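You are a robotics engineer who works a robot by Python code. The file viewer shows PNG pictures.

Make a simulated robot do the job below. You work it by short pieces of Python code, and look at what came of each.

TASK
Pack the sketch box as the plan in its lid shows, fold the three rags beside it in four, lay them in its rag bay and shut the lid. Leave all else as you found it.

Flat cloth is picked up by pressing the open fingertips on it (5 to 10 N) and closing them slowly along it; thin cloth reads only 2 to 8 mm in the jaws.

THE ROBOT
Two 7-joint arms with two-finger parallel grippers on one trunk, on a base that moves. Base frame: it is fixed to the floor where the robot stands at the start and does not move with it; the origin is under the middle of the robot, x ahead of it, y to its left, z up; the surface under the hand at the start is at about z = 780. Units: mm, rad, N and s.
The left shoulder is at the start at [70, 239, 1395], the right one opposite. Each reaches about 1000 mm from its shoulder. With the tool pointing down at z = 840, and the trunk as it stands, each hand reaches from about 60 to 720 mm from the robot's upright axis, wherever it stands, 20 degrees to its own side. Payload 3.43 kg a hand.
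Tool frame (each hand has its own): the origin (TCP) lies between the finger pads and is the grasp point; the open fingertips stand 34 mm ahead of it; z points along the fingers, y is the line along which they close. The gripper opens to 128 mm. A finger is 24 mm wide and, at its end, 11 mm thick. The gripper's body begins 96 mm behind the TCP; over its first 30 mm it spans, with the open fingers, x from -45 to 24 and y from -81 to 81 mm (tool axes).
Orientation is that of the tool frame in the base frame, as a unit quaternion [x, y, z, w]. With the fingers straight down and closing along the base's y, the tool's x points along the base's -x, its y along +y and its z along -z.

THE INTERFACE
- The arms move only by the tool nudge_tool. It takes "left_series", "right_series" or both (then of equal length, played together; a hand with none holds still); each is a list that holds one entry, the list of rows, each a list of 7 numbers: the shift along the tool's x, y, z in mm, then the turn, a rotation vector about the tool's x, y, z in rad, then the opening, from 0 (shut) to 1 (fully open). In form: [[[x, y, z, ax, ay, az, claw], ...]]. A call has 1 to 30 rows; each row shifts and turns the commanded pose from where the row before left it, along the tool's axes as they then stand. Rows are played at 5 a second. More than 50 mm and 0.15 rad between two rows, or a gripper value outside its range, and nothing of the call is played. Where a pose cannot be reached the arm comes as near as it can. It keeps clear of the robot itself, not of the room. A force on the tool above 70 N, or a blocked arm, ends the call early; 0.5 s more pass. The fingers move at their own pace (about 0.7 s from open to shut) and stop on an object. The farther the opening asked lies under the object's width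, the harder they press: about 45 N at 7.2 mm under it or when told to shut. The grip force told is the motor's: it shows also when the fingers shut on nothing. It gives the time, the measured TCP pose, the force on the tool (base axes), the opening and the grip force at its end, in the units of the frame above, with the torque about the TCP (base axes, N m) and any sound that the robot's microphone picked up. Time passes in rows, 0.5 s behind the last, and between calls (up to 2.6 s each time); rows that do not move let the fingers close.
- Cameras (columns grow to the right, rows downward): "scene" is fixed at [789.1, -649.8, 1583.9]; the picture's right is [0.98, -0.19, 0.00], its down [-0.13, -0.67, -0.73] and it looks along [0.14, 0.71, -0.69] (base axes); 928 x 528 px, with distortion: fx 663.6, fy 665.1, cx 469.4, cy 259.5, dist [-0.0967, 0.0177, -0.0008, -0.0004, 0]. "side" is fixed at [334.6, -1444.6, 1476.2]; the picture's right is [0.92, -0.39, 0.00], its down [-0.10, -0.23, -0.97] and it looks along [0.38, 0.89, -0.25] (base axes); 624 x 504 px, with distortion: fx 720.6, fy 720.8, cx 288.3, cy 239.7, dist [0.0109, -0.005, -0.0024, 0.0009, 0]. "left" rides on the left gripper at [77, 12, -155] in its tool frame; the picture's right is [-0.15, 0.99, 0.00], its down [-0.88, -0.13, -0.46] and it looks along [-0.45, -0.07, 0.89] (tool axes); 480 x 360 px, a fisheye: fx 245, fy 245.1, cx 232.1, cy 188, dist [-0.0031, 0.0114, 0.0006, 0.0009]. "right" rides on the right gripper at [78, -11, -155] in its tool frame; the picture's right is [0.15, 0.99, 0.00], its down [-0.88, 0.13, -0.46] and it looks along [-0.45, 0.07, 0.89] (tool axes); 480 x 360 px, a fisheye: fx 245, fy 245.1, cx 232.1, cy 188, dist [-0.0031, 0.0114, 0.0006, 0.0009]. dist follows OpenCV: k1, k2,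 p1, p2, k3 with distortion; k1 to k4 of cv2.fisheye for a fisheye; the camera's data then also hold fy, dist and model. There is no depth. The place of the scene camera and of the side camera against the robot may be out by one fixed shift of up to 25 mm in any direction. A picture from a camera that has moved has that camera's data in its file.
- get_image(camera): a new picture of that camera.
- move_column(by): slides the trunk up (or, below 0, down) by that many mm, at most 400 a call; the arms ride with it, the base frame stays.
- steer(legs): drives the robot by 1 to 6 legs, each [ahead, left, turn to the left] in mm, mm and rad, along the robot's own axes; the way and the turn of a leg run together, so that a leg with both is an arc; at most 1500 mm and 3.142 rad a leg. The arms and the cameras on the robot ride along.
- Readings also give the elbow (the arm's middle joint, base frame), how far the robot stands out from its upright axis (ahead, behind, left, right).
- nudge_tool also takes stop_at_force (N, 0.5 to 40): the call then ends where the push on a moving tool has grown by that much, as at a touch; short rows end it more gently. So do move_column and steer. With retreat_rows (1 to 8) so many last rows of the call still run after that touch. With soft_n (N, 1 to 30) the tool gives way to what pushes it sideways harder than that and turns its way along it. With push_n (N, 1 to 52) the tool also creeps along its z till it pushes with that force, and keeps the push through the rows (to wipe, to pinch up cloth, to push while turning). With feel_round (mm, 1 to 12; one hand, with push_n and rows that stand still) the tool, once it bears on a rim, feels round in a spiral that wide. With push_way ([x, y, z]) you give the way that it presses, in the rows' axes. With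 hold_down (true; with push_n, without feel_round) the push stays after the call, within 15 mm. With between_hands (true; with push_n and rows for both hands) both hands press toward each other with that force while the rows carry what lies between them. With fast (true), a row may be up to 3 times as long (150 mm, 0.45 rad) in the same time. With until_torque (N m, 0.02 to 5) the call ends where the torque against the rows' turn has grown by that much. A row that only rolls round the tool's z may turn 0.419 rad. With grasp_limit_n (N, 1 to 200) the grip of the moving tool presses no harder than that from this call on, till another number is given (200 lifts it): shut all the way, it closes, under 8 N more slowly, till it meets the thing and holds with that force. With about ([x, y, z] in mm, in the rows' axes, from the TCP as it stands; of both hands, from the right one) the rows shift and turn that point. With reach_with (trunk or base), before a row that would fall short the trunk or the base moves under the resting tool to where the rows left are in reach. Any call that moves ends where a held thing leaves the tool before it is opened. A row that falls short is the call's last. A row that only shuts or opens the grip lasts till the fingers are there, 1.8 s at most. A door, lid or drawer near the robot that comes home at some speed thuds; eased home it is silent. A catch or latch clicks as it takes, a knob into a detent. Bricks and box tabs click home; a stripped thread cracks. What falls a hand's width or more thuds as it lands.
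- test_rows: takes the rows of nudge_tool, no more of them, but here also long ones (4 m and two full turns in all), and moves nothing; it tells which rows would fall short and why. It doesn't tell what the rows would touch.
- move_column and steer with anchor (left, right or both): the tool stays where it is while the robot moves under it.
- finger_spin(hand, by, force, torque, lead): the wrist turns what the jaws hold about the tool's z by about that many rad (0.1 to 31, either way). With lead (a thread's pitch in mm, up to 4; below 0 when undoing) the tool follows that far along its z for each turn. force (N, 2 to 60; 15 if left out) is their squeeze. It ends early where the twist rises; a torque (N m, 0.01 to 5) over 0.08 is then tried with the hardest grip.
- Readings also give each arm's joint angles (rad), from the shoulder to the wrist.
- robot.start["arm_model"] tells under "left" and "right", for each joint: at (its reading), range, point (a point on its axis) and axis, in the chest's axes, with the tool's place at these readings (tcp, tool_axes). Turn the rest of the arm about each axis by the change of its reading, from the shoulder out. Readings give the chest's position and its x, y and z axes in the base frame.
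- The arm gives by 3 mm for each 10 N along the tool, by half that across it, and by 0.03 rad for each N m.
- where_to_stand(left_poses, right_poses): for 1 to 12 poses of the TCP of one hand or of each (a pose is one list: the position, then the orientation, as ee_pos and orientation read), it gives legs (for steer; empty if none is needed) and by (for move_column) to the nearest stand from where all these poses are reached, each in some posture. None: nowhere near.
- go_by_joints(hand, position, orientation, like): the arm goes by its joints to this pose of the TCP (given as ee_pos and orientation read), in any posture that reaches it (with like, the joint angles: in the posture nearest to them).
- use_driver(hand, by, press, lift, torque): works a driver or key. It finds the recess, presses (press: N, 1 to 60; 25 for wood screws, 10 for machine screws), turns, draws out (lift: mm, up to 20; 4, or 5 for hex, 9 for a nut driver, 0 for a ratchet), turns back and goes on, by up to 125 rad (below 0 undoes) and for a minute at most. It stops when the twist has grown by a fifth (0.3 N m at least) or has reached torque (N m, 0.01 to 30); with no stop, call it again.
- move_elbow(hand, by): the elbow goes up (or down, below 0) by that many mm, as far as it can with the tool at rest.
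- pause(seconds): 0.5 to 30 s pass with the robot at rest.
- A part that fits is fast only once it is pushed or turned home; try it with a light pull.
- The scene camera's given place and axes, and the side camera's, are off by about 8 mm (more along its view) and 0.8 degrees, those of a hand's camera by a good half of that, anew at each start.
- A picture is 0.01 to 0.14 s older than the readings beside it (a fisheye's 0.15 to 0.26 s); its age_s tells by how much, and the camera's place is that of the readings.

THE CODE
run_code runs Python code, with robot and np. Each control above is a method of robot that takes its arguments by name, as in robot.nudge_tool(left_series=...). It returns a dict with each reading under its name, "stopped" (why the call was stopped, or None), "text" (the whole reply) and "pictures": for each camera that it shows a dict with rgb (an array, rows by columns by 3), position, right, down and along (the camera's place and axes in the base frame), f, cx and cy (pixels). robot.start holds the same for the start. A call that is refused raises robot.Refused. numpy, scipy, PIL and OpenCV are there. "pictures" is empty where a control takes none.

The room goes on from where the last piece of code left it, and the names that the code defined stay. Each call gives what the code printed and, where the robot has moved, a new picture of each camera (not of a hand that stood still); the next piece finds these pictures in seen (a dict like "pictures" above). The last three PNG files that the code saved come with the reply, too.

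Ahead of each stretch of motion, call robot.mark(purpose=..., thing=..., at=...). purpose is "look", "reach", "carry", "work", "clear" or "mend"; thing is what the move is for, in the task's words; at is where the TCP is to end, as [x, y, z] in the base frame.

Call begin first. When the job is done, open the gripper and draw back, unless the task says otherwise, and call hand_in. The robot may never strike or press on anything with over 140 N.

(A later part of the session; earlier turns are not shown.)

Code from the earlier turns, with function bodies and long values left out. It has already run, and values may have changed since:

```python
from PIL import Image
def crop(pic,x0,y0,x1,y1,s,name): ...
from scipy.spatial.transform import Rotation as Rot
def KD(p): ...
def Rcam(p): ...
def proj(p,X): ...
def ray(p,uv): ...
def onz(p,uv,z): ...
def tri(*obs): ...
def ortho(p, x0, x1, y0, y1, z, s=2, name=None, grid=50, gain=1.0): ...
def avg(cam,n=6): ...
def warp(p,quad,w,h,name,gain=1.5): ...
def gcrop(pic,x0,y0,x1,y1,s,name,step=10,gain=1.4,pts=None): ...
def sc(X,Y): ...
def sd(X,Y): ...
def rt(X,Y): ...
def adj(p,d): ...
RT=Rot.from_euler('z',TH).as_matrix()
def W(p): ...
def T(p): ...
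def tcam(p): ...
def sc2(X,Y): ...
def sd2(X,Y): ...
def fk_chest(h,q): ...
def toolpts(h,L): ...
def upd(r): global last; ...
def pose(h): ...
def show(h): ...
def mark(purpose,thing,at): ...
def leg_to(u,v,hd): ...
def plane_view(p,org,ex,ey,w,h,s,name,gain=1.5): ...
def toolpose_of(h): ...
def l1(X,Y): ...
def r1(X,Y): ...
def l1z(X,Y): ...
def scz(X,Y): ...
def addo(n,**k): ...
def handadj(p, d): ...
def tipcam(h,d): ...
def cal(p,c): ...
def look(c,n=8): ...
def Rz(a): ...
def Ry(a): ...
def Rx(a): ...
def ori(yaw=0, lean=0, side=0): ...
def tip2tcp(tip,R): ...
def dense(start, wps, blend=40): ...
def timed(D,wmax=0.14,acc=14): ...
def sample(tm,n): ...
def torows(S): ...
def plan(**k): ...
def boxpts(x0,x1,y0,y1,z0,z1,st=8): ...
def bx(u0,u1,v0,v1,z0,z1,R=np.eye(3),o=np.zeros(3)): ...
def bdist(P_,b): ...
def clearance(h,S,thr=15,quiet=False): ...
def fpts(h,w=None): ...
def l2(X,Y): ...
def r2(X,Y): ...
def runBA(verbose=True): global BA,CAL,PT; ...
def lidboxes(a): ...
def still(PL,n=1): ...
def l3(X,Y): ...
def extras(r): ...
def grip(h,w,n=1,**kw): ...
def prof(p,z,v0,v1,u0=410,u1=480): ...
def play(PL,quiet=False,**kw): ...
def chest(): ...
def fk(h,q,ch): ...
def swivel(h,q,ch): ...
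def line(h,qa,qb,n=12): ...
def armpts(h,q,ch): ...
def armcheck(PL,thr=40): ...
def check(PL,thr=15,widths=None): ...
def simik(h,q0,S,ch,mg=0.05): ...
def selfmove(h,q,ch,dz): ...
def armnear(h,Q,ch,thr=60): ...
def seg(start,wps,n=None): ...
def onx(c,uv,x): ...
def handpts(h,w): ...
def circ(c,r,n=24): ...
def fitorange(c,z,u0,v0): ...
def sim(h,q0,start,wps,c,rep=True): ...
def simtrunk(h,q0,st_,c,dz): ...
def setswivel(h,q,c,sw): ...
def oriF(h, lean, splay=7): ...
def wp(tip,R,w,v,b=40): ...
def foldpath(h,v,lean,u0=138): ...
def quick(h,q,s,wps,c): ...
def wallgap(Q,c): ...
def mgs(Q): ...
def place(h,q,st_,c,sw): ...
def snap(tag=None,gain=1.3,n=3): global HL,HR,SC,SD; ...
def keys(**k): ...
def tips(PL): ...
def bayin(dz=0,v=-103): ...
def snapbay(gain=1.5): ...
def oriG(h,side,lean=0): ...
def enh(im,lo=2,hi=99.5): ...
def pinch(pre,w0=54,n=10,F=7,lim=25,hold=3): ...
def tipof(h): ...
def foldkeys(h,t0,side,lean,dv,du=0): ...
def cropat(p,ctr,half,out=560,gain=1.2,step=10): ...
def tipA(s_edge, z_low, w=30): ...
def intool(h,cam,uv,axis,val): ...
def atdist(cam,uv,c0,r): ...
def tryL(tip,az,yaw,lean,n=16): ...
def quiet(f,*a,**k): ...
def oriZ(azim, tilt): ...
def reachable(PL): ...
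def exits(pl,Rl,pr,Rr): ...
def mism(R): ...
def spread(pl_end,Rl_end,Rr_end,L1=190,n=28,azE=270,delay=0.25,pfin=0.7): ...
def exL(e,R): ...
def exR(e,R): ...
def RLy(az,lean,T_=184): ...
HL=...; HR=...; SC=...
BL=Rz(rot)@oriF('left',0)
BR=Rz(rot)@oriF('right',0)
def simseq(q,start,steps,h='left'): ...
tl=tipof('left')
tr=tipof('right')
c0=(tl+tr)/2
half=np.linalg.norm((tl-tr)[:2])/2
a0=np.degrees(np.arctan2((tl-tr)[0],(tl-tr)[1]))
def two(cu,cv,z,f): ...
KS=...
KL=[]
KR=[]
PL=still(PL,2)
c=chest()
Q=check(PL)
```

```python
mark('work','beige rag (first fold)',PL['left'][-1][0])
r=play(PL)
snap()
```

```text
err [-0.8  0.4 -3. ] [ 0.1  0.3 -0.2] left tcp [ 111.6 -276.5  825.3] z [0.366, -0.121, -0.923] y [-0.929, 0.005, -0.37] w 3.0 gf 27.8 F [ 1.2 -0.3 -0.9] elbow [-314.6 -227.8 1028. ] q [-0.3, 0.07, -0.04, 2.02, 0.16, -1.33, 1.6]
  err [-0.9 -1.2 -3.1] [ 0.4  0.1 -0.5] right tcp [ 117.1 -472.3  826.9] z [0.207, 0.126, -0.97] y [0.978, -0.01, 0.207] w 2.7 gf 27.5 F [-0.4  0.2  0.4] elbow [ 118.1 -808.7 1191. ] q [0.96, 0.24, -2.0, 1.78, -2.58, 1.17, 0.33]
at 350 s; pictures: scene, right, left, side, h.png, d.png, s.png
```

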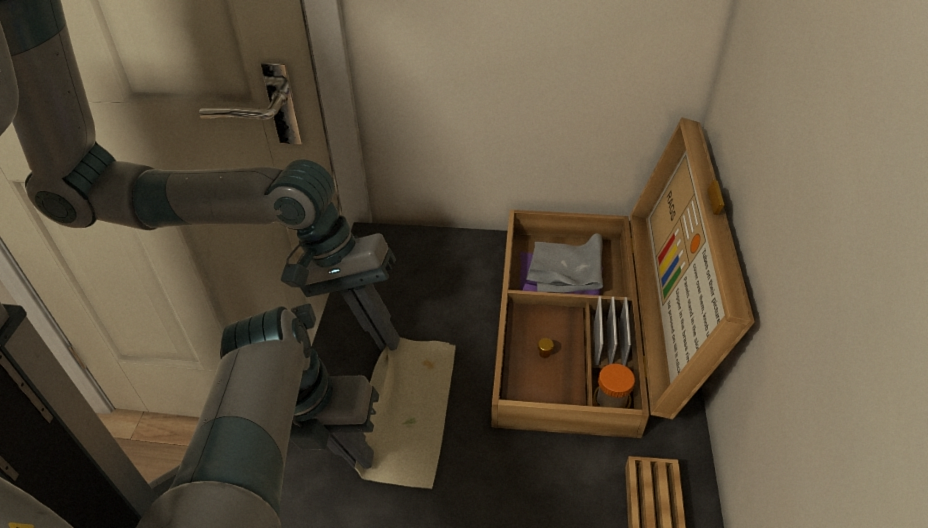

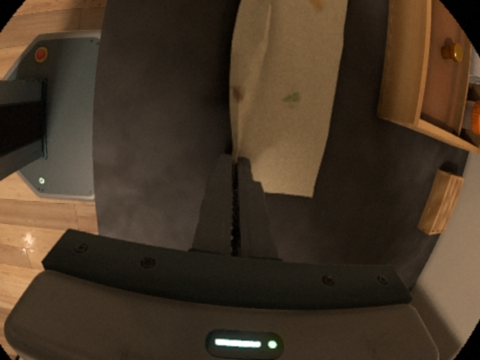

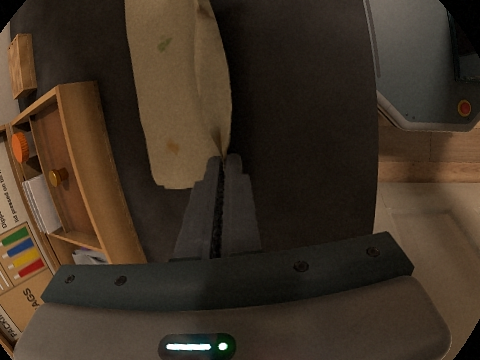

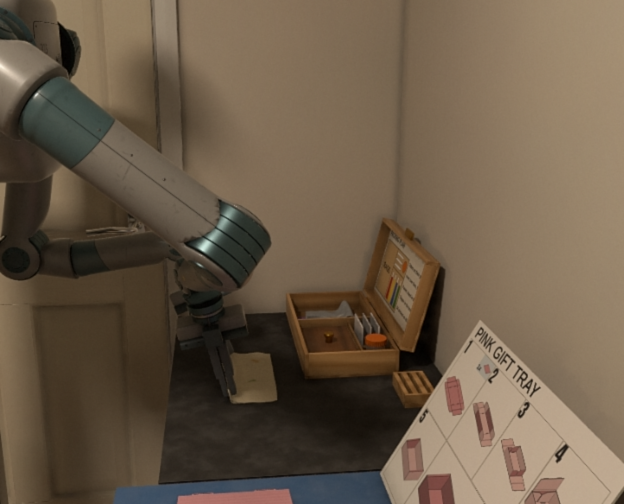

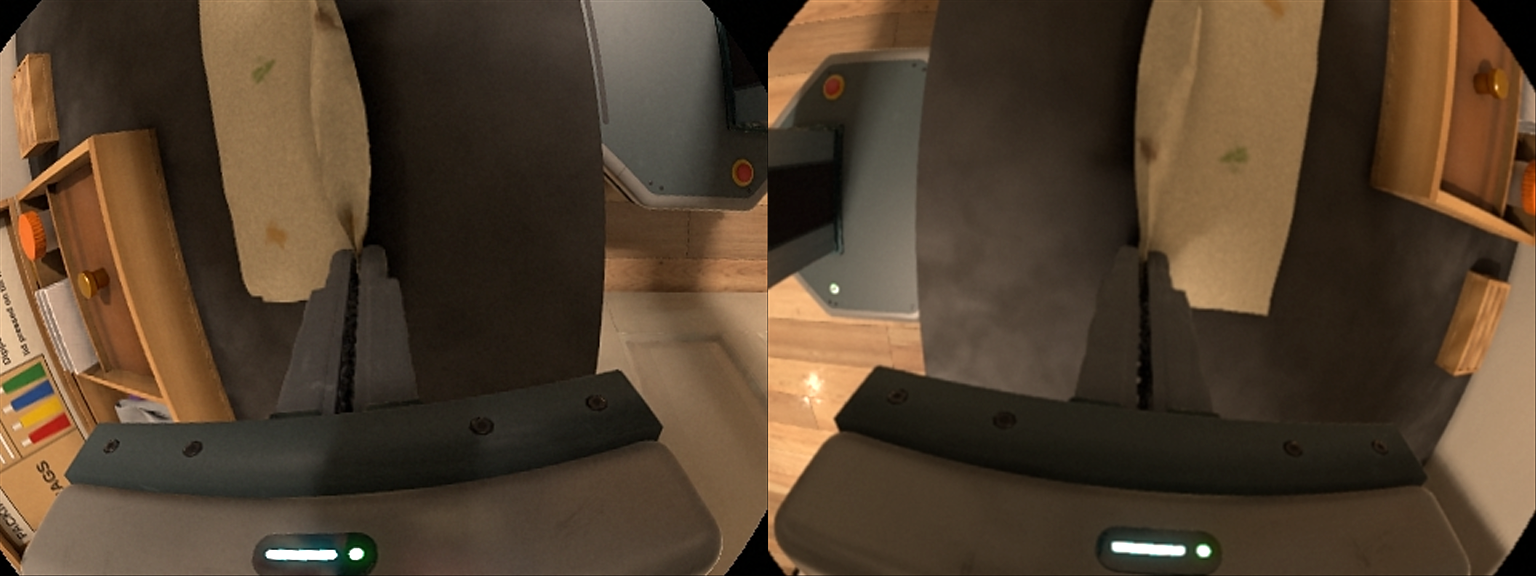

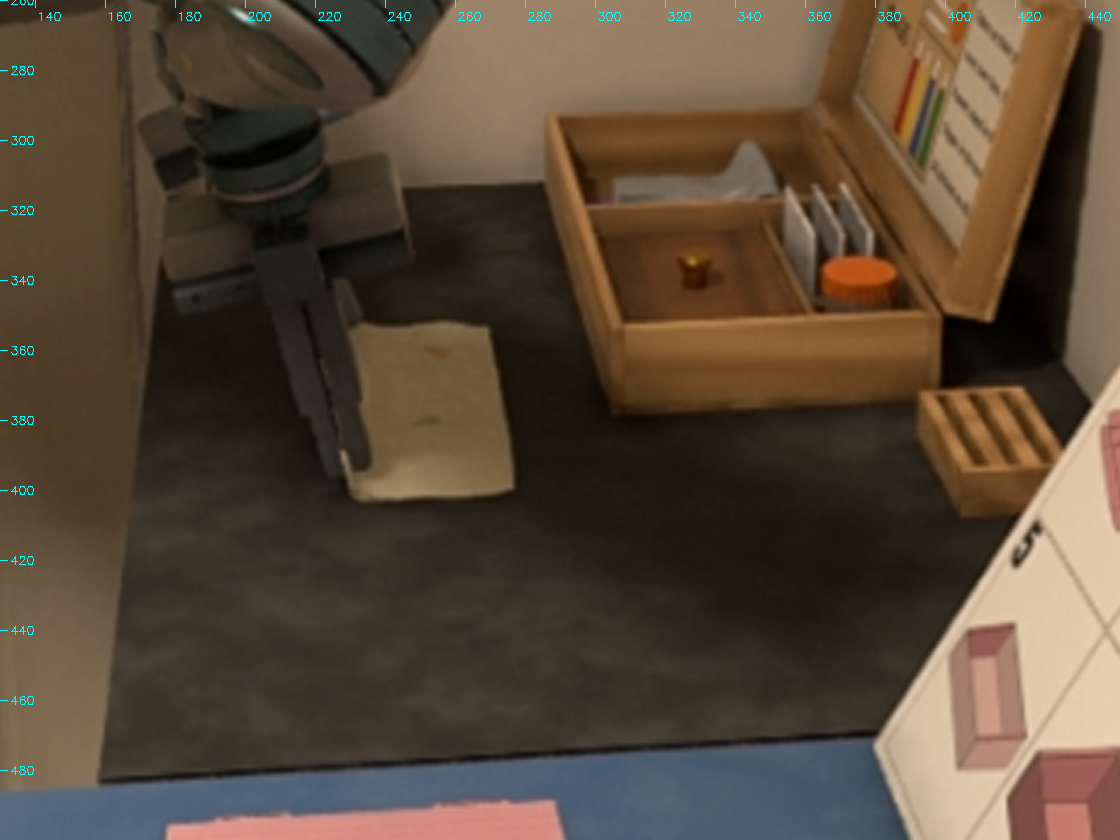

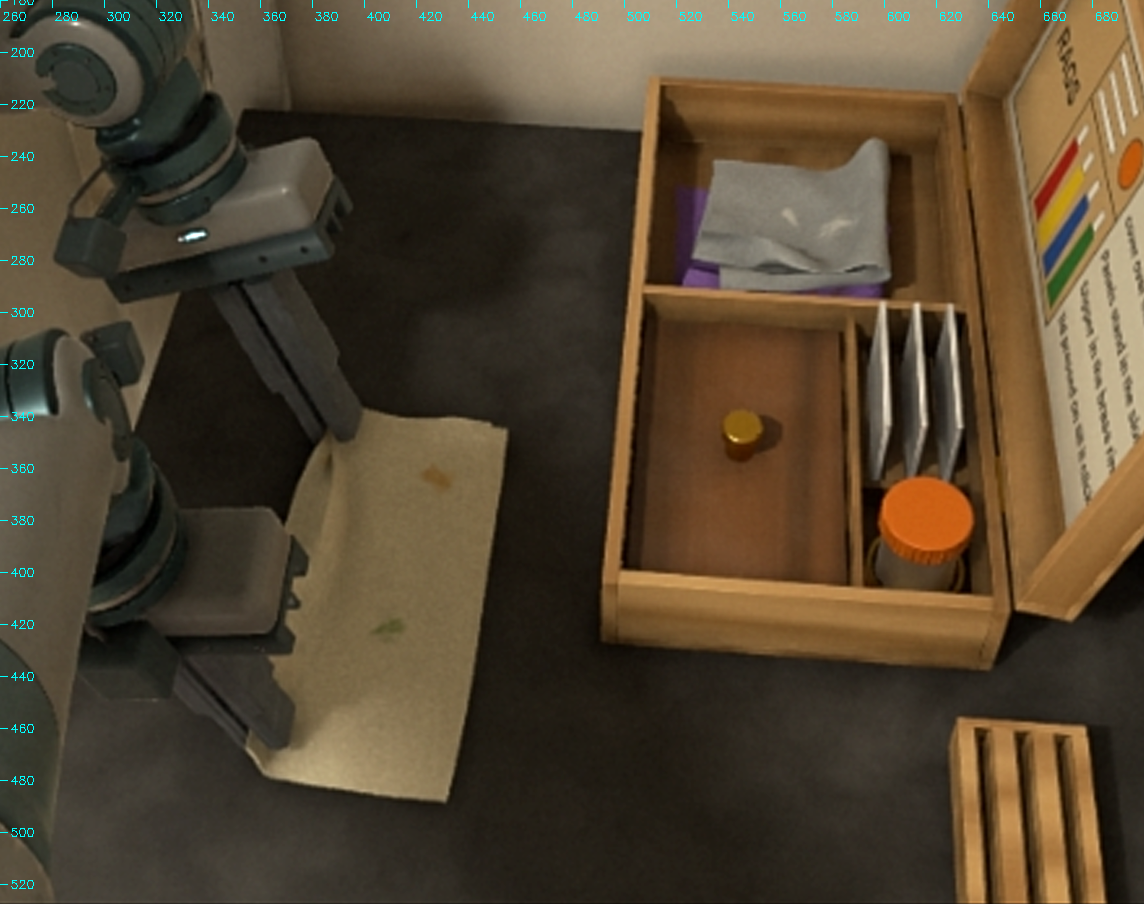

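```python
ortho(SC,80,280,-520,-220,782,3.5,'o_b1.png',20,1.4)
for uv in [(455,344),(432,487),(362,479),(398,337)]: print(uv,np.round(onz(SC,uv,782),0))
tl=tipof('left'); tr=tipof('right'); vc=-374
KL=[(3,[118,tl[1],797],oriF('left',22),18),(6,[97,tl[1],815],oriF('left',22),26),(9,[90,tl[1]-4,860],oriF('left',22),40),(17,[125,-325,875],ori(42,12),54),(25,[160,vc,845],ori(0,4),54)]
KR=[(3,[118,tr[1],797],oriF('right',12),18),(6,[97,tr[1],815],oriF('right',12),26),(9,[90,tr[1]-8,860],oriF('right',12),40),(17,[125,-600,905],oriF('right',6),54)]
PL=keys(left=KL,right=KR); PL=still(PL,1)
c=chest(); Q=check(PL); print(wallgap(Q['left'],c), reachable(PL))
print(swivel('left',Q['left'][-1],c) if True else '')
```

```text
(455, 344) [[ 217. -260.  782.]]
(432, 487) [[ 215. -490.  782.]]
(362, 479) [[ 125. -489.  782.]]
(398, 337) [[ 130. -255.  782.]]
left max step 19.2 0.141
right max step 24.2 0.019
left 26 rows; near: {('fing', 'table'): (7.7, 2.0)}
right 26 rows; near: {('fing', 'table'): (9.9, 1.0)}
  left arm near {} limit margins [0.78, 0.47, 1.89, 0.25, 2.54, 0.16, 1.37] end q [0.21, 0.28, -0.67, 1.9, 0.32, -1.82, 0.75] elbow [-110.8 -154.7 1043.4]
  right arm near {} limit margins [1.79, 0.64, 0.56, 0.36, 0.26, 0.66, 2.59] end q [1.18, 0.59, -1.98, 2.15, -2.35, 1.16, 0.2] elbow [ 116.2 -947.7 1294. ]
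  between arms (31, 6)
every row is in reach
50 True
27.101692277333452
at 350 s; pictures: scene, side, o_b1.png
```

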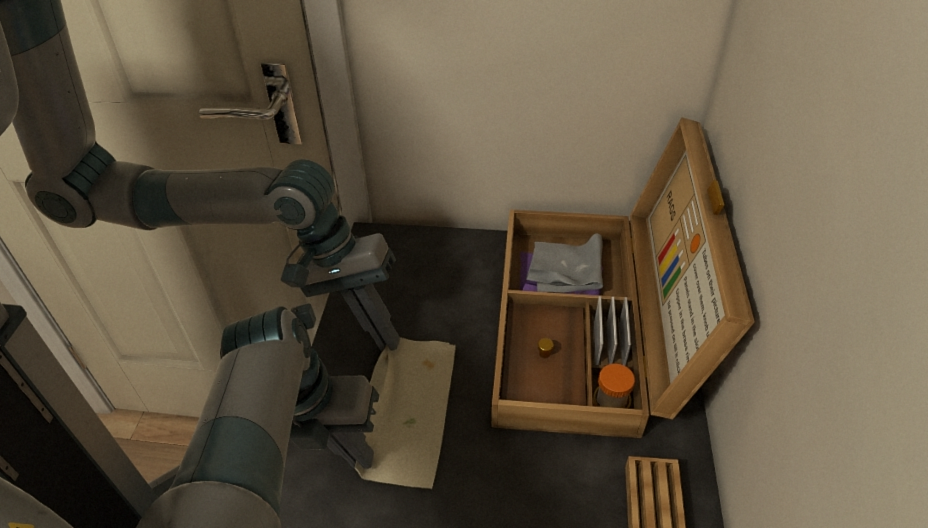

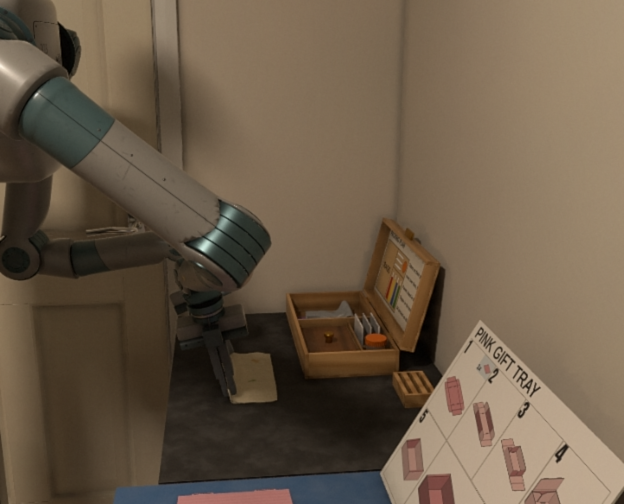

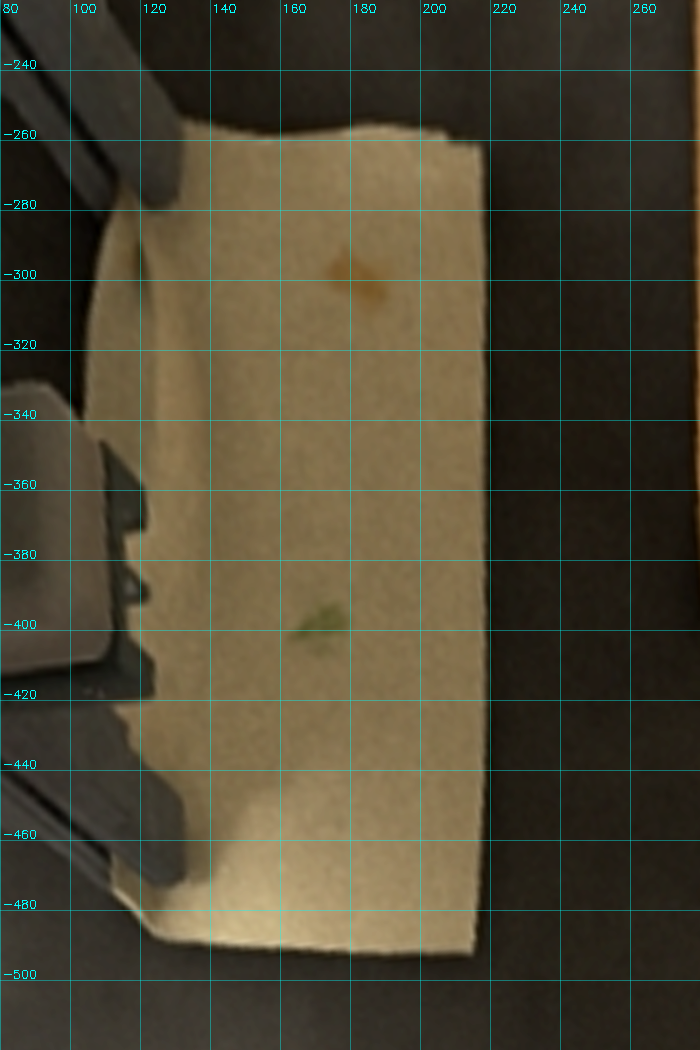

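```python
KL=[(3,[118,tl[1],797],oriF('left',22),18),(6,[97,tl[1],815],oriF('left',22),26),(9,[90,tl[1]-4,860],oriF('left',22),40),(15,[112,-305,880],ori(58,15),54)]
KR=[(3,[118,tr[1],797],oriF('right',12),18),(6,[97,tr[1],815],oriF('right',12),26),(9,[90,tr[1]-8,860],oriF('right',12),40),(15,[125,-600,905],oriF('right',6),54)]
PL=keys(left=KL,right=KR)
c=chest(); Q=check(PL); print(wallgap(Q['left'],c), reachable(PL))
```

```text
left max step 18.7 0.139
right max step 32.1 0.025
left 15 rows; near: {('fing', 'table'): (7.7, 2.0)}
right 15 rows; near: {('fing', 'table'): (9.9, 1.0)}
  left arm near {} limit margins [0.78, 0.47, 2.25, 0.24, 2.71, 0.23, 1.37] end q [-0.15, 0.19, -0.32, 2.23, 0.04, -1.78, 1.39] elbow [-254.7 -183.1 1023.3]
  right arm near {} limit margins [1.78, 0.64, 0.56, 0.37, 0.26, 0.67, 2.59] end q [1.18, 0.59, -1.98, 2.15, -2.35, 1.16, 0.2] elbow [ 116.2 -947.7 1294. ]
  between arms (31, 6)
every row is in reach
80 True
at 350 s; pictures: scene, side
```

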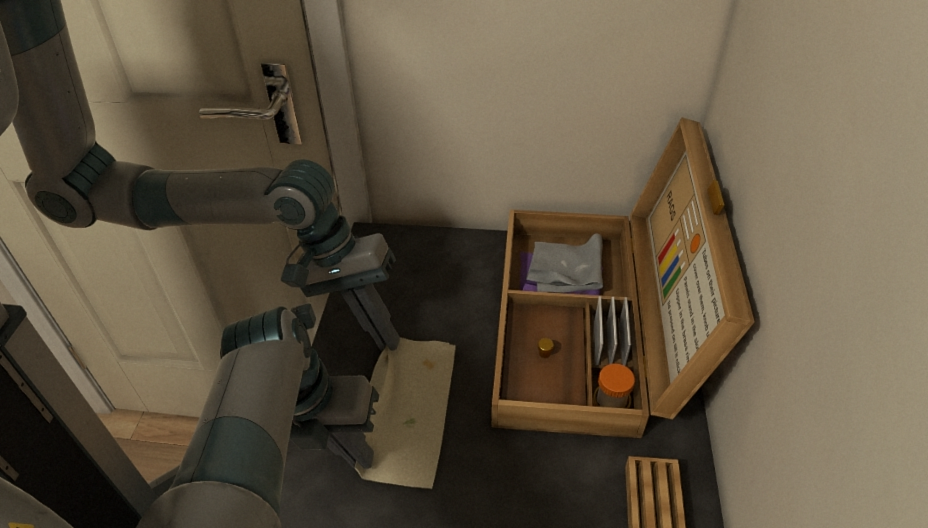

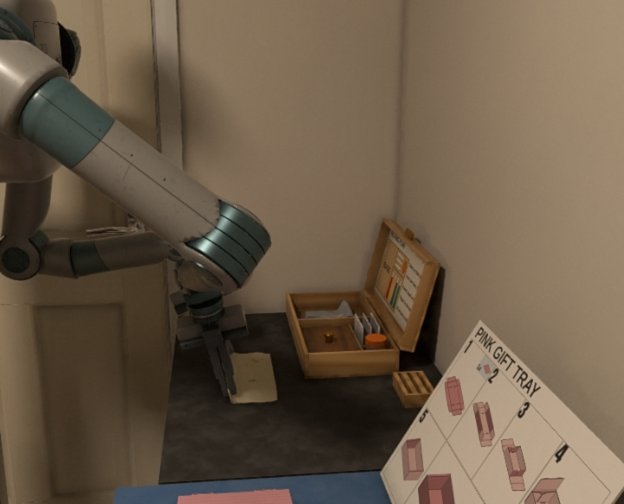

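```python
qa=Q['left'][-1]; Rh=ori(0,4); tiph=[162,vc,845]
S=seg(PL['left'][-1],[(tip2tcp(tiph,Rh),Rh,54,20)]); qh0=simik('left',qa,S,c)[-1]
for sw in (16,12,8):
    qh=setswivel('left',qh0,c,sw)
    print(sw,np.round(qh,2),fk('left',qh,c)[2][3].round())
    path=[qa+(qh-qa)*f for f in np.linspace(0,1,11)]
    tp=np.array([fk('left',q,c)[0]+34*fk('left',q,c)[1][:,2] for q in path]); print(' tip path',tp[::2].round().tolist(),'gap',wallgap(path,c))
    simseq(qh,(tip2tcp(tiph,Rh),Rh,54),[('pinch',[162,vc,785],ori(0,0)),('lift',[178,vc+12,908],ori(8,12)),('mid',[202,-215,930],ori(52,14,-2)),('front',[240,-105,920],ori(90,14,-4)),('in',[414,-105,825],ori(90,6,-2)),('up',[398,-115,888],ori(90,12,-2))])
```

```text
16 [ 0.1  0.2 -0.5  1.9  0.2 -1.9  0.6] [-138. -200. 1028.]
 tip path [[108.0, -305.0, 882.0], [119.0, -322.0, 872.0], [129.0, -338.0, 864.0], [139.0, -352.0, 857.0], [149.0, -364.0, 851.0], [158.0, -374.0, 847.0]] gap 80
pinch    elbow [-135. -206. 1028.] sw 16 gap 97 mg 0.14
lift     elbow [-141. -199. 1028.] sw 15 gap 96 mg 0.08
mid      elbow [-161. -192. 1025.] sw 10 gap 88 mg 0.07
front    elbow [-112. -199. 1035.] sw 1 gap 46 mg 0.07
in       elbow [  57. -184. 1128.] sw -1 gap 46 mg 0.1
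up       elbow [  17. -197. 1095.] sw -2 gap 55 mg 0.36
12 [ 0.1  0.1 -0.5  1.9  0.1 -1.9  0.5] [-147. -217. 1025.]
 tip path [[108.0, -305.0, 882.0], [119.0, -320.0, 872.0], [129.0, -335.0, 863.0], [139.0, -349.0, 856.0], [149.0, -362.0, 851.0], [158.0, -374.0, 847.0]] gap 80
pinch    elbow [-143. -222. 1025.] sw 12 gap 114 mg 0.13
lift     elbow [-150. -218. 1024.] sw 11 gap 114 mg 0.07
mid      elbow [-160. -215. 1023.] sw 6 gap 111 mg 0.06
front    elbow [-104. -219. 1035.] sw -3 gap 46 mg 0.06
in       elbow [  59. -193. 1128.] sw -5 gap 46 mg 0.08
up       elbow [  21. -211. 1095.] sw -6 gap 55 mg 0.36
8 [ 0.1  0.1 -0.4  1.9  0.1 -1.9  0.4] [-155. -235. 1022.]
 tip path [[108.0, -305.0, 882.0], [119.0, -319.0, 872.0], [129.0, -332.0, 863.0], [139.0, -346.0, 856.0], [149.0, -360.0, 851.0], [158.0, -374.0, 847.0]] gap 80
pinch    elbow [-151. -239. 1023.] sw 8 gap 132 mg 0.12
lift     elbow [-158. -238. 1022.] sw 7 gap 133 mg 0.07
mid      elbow [-158. -236. 1022.] sw 2 gap 133 mg 0.05
front    elbow [ -95. -236. 1036.] sw -7 gap 46 mg 0.05
in       elbow [  62. -201. 1129.] sw -9 gap 46 mg 0.08
up       elbow [  25. -223. 1097.] sw -10 gap 55 mg 0.36
at 350 s; pictures: none, as the robot has not moved
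```

```python
mark('clear','beige rag',PL['left'][-1][0])
r=play(PL)
if not r['stopped']:
    qh=setswivel('left',qh0,c,16)
    ph=tip2tcp(tiph,Rh)
    mark('reach','beige rag (second fold)',tip2tcp([162,vc,785],ori(0,0)))
    r=upd(robot.go_by_joints(hand='left',position=[float(x) for x in W(ph)],orientation=[float(x) for x in Rot.from_matrix(RT@Rh).as_quat()],like=[float(x) for x in qh]))
    print(r['stopped']); show('left'); show('right')
snap()
ortho(HL,80,280,-520,-220,782,3.5,'o_b2.png',20,1.4)
```

```text
err [-0.9 -0.3  0.3] [-0.2 -0.3  0.2] left tcp [ 102.3 -305.3  913.1] z [0.264, -0.002, -0.964] y [-0.82, 0.526, -0.226] w 53.6 gf 0.0 F [ 0.3 -0.1 -0.5] elbow [-256.  -183.8 1025. ] q [-0.16, 0.19, -0.31, 2.24, 0.04, -1.77, 1.39]
  err [0.3 0.4 1.1] [-0.4 -0.2  0.1] right tcp [ 121.7 -603.8  939.7] z [0.106, 0.115, -0.988] y [0.994, 0.003, 0.107] w 53.6 gf 0.1 F [-0.5  1.  -0.1] elbow [ 121.3 -945.8 1295. ] q [1.19, 0.58, -1.99, 2.15, -2.35, 1.17, 0.21]
None
left tcp [ 159.5 -374.2  879. ] z [0.068, 0.002, -0.998] y [0.003, 1.0, 0.002] w 53.6 gf 0.0 F [ 0.4 -0.3 -0.1] elbow [-136.1 -199.4 1029. ] q [0.13, 0.17, -0.52, 1.9, 0.18, -1.87, 0.57]
right tcp [ 121.7 -604.   939.5] z [0.106, 0.115, -0.988] y [0.994, 0.003, 0.107] w 53.6 gf 0.0 F [-0.6  0.6  0.3] elbow [ 121.3 -945.8 1295. ] q [1.19, 0.58, -1.99, 2.15, -2.35, 1.17, 0.21]
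at 355 s; pictures: scene, right, left, side, d.png, s.png, o_b2.png
```

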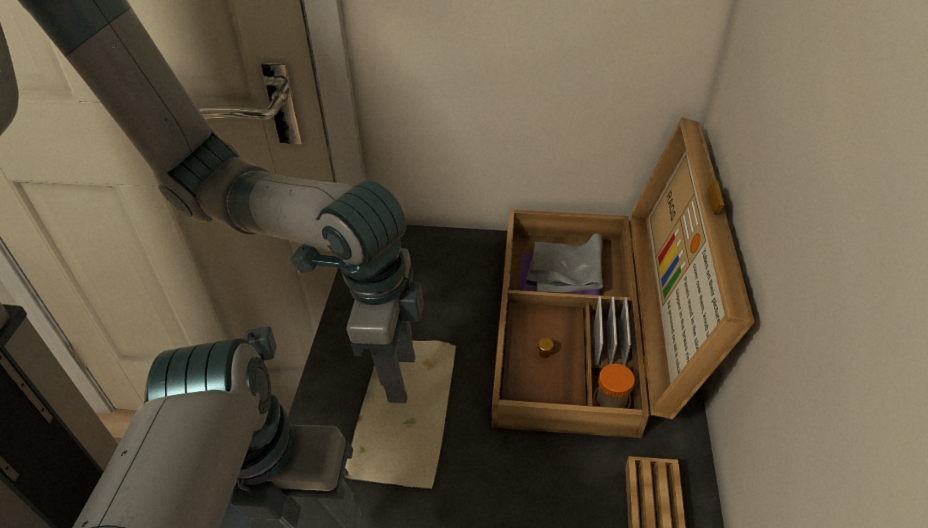

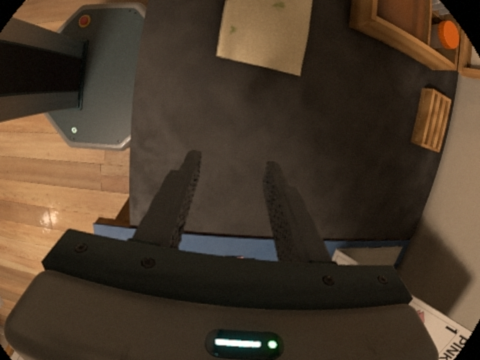

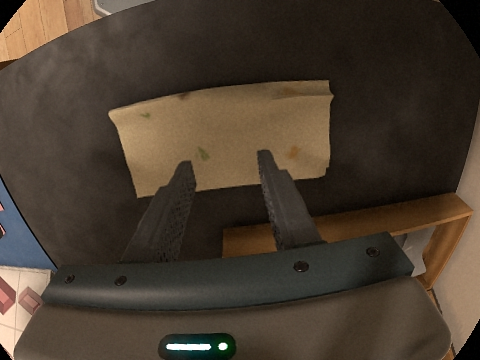

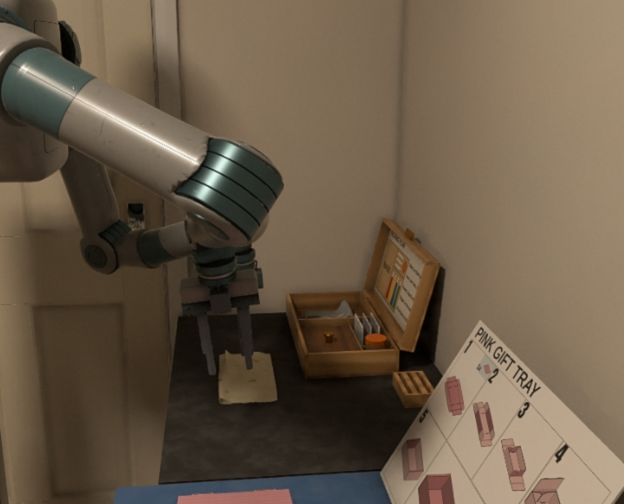

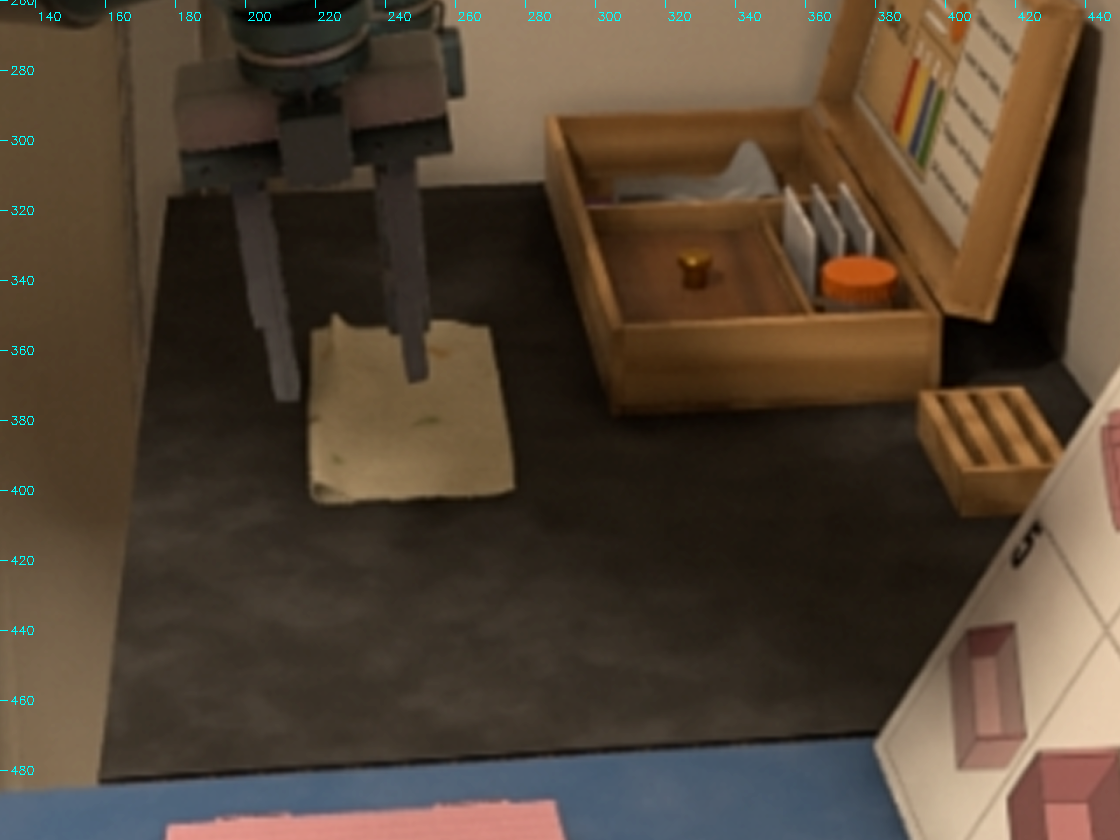

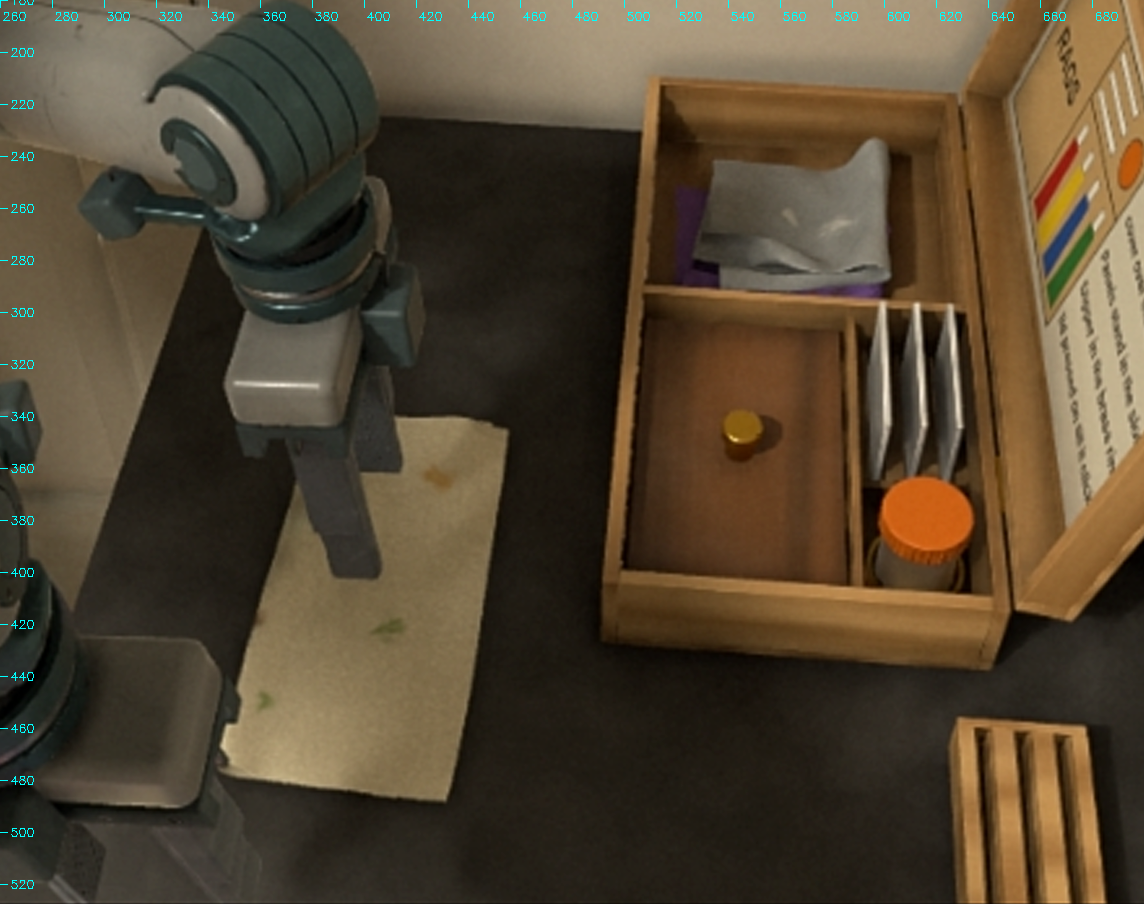

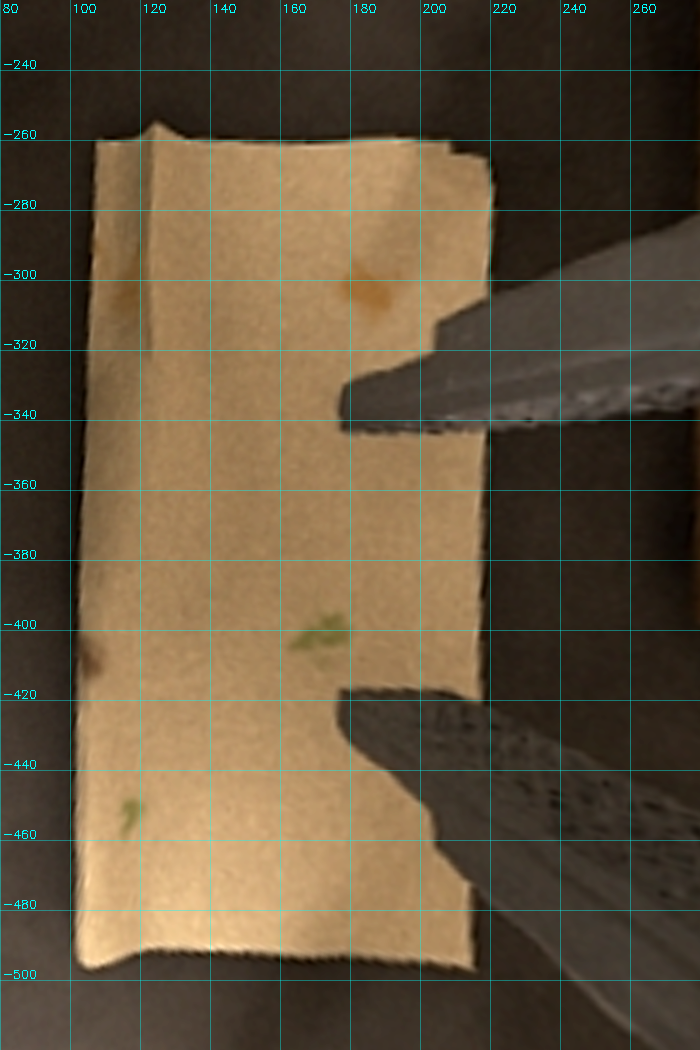

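```python
vc=-376
PL=keys(left=[(6,[161,vc,788.5],ori(-1,0),54)])
Q=check(PL); print(reachable(PL))
if reachable(PL):
    r=play(PL)
    if not r['stopped']: r=pinch({'left':(3,2)},F=10,hold=4)
snap()
```

```text
left max step 13.6 0.017
left 6 rows; near: {('fing', 'table'): (8.5, 6.0)}
  left arm near {} limit margins [1.28, 0.56, 2.04, 0.61, 2.66, 0.14, 2.43] end q [0.14, 0.15, -0.52, 1.72, 0.21, -1.76, 0.53] elbow [-134.3 -205.6 1029.1]
  between arms (94, 0)
every row is in reach
True
  err [ 0.3 -0.2  0.3] [-0.1 -0.1  0.1] left tcp [ 161.3 -376.2  822.8] z [0.002, -0.002, -1.0] y [0.016, 1.0, -0.002] w 53.6 gf 0.0 F [ 0.8 -0.3  0.2] elbow [-133.1 -205.8 1029. ] q [0.14, 0.15, -0.52, 1.72, 0.21, -1.75, 0.53]
None [] 361.6
left tcp [ 162.  -377.6  816.2] z [0.003, -0.004, -1.0] y [0.018, 1.0, -0.004] w 3.0 gf 45.1 F [ 0.6 -0.6  8.9] elbow [-132.6 -207.7 1029. ] q [0.14, 0.15, -0.52, 1.7, 0.2, -1.74, 0.52]
at 362 s; pictures: scene, left, side, h.png, d.png, s.png
```

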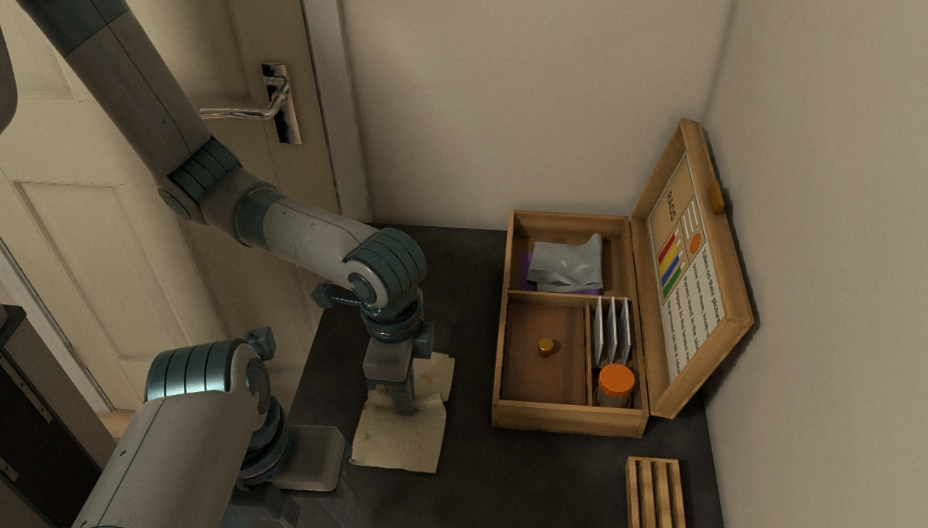

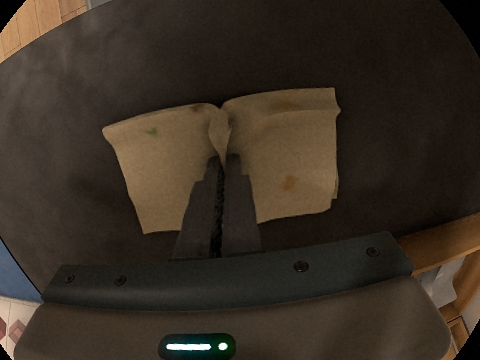

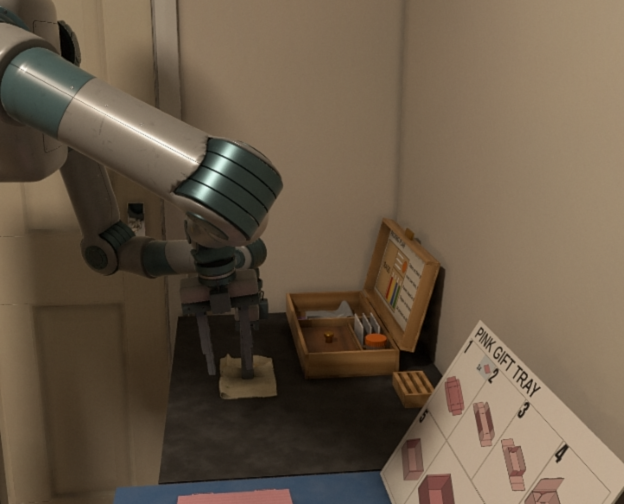

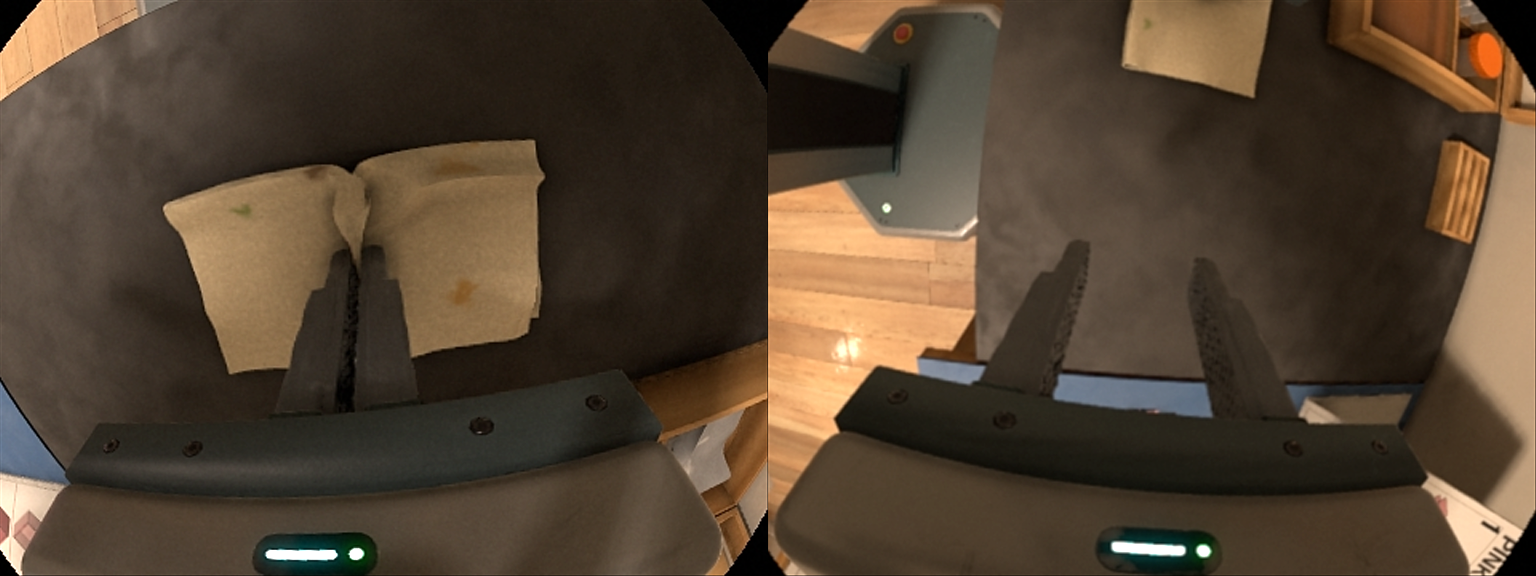

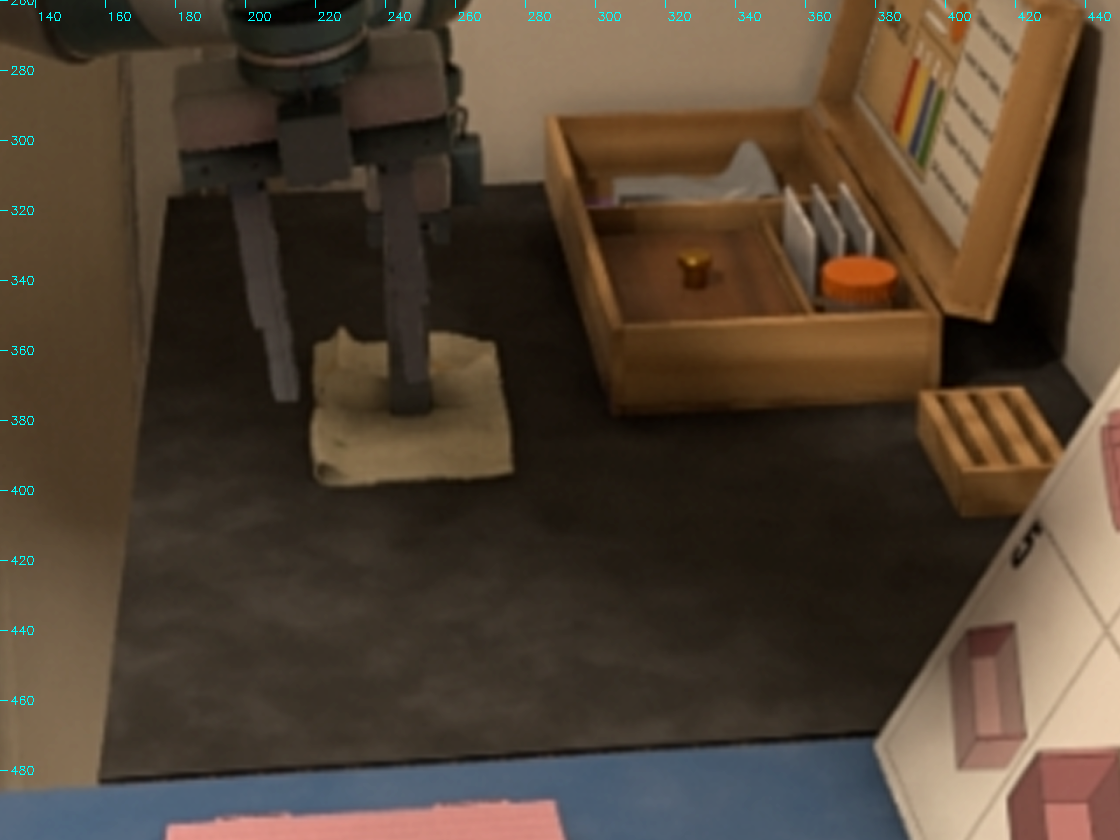

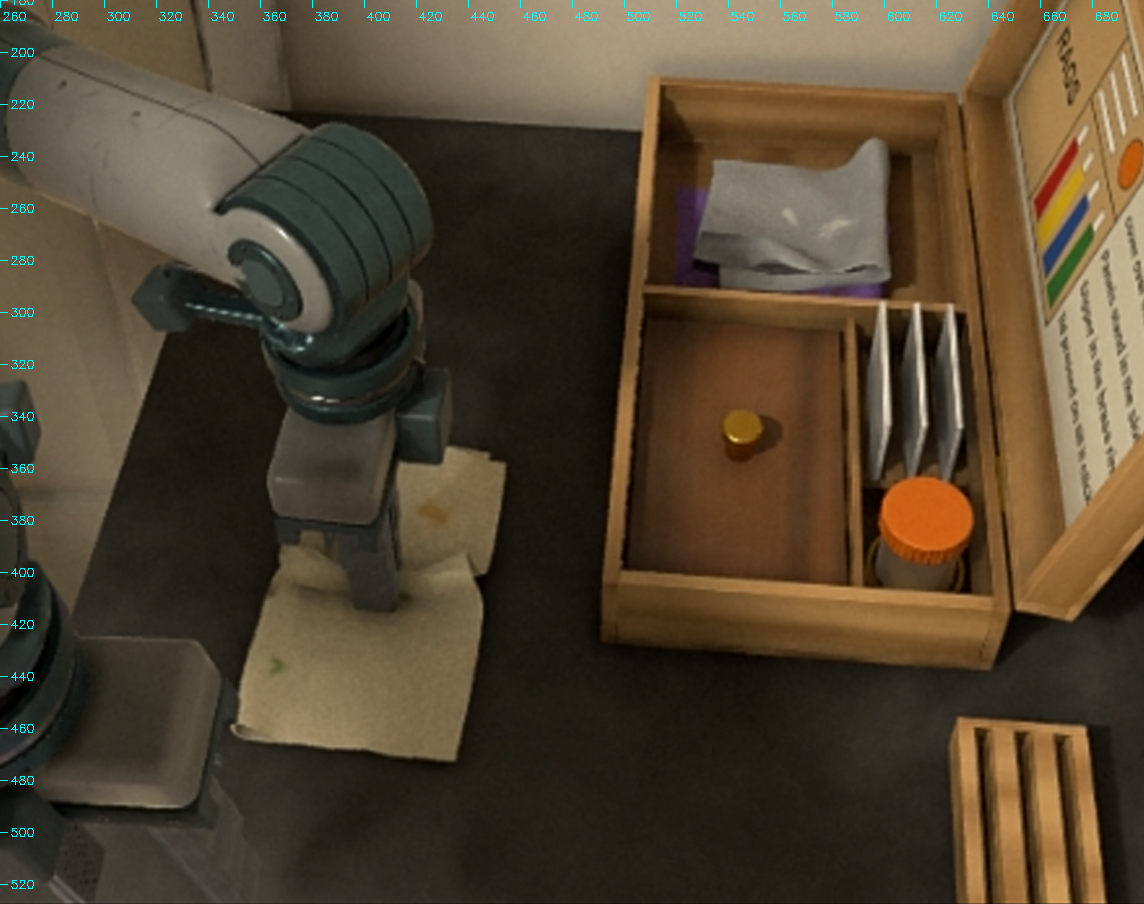

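```python
vb=-110
PL=keys(left=[(3,[163,vc,818],ori(-1,0),0),(8,[178,vc+12,908],ori(8,12),0),(15,[202,-215,930],ori(52,14,-2),0),(23,[240,vb,920],ori(90,14,-4),0)])
PL=still(PL,2)
c=chest(); Q=check(PL); g=wallgap(Q['left'],c); ok=reachable(PL); print(g,ok)
if ok and g>35:
    mark('carry','beige rag',tip2tcp([414,vb,825],ori(90,6,-2)))
    r=play(PL)
snapbay()
```

```text
left max step 27.6 0.132
left 25 rows; near: {('fing', 'table'): (2.1, 0.0)}
  left arm near {} limit margins [1.22, 0.5, 2.04, 0.38, 2.65, 0.05, 1.73] end q [0.19, 0.09, 0.38, 1.91, 0.18, -1.91, 1.27] elbow [-112.2 -203.7 1035. ]
  between arms (96, 5)
every row is in reach
52 True
  err [-1.8  1.9 -4.2] [0.2 0.1 0.1] left tcp [ 230.  -105.8  948.7] z [0.241, -0.064, -0.968] y [-0.97, -0.017, -0.241] w 3.2 gf 27.6 F [ 0.7 -1.3 -0.5] elbow [-113.8 -204.1 1034. ] q [0.18, 0.09, 0.38, 1.91, 0.18, -1.9, 1.27]
at 367 s; pictures: scene, left, side, d.png, s.png, h.png
```

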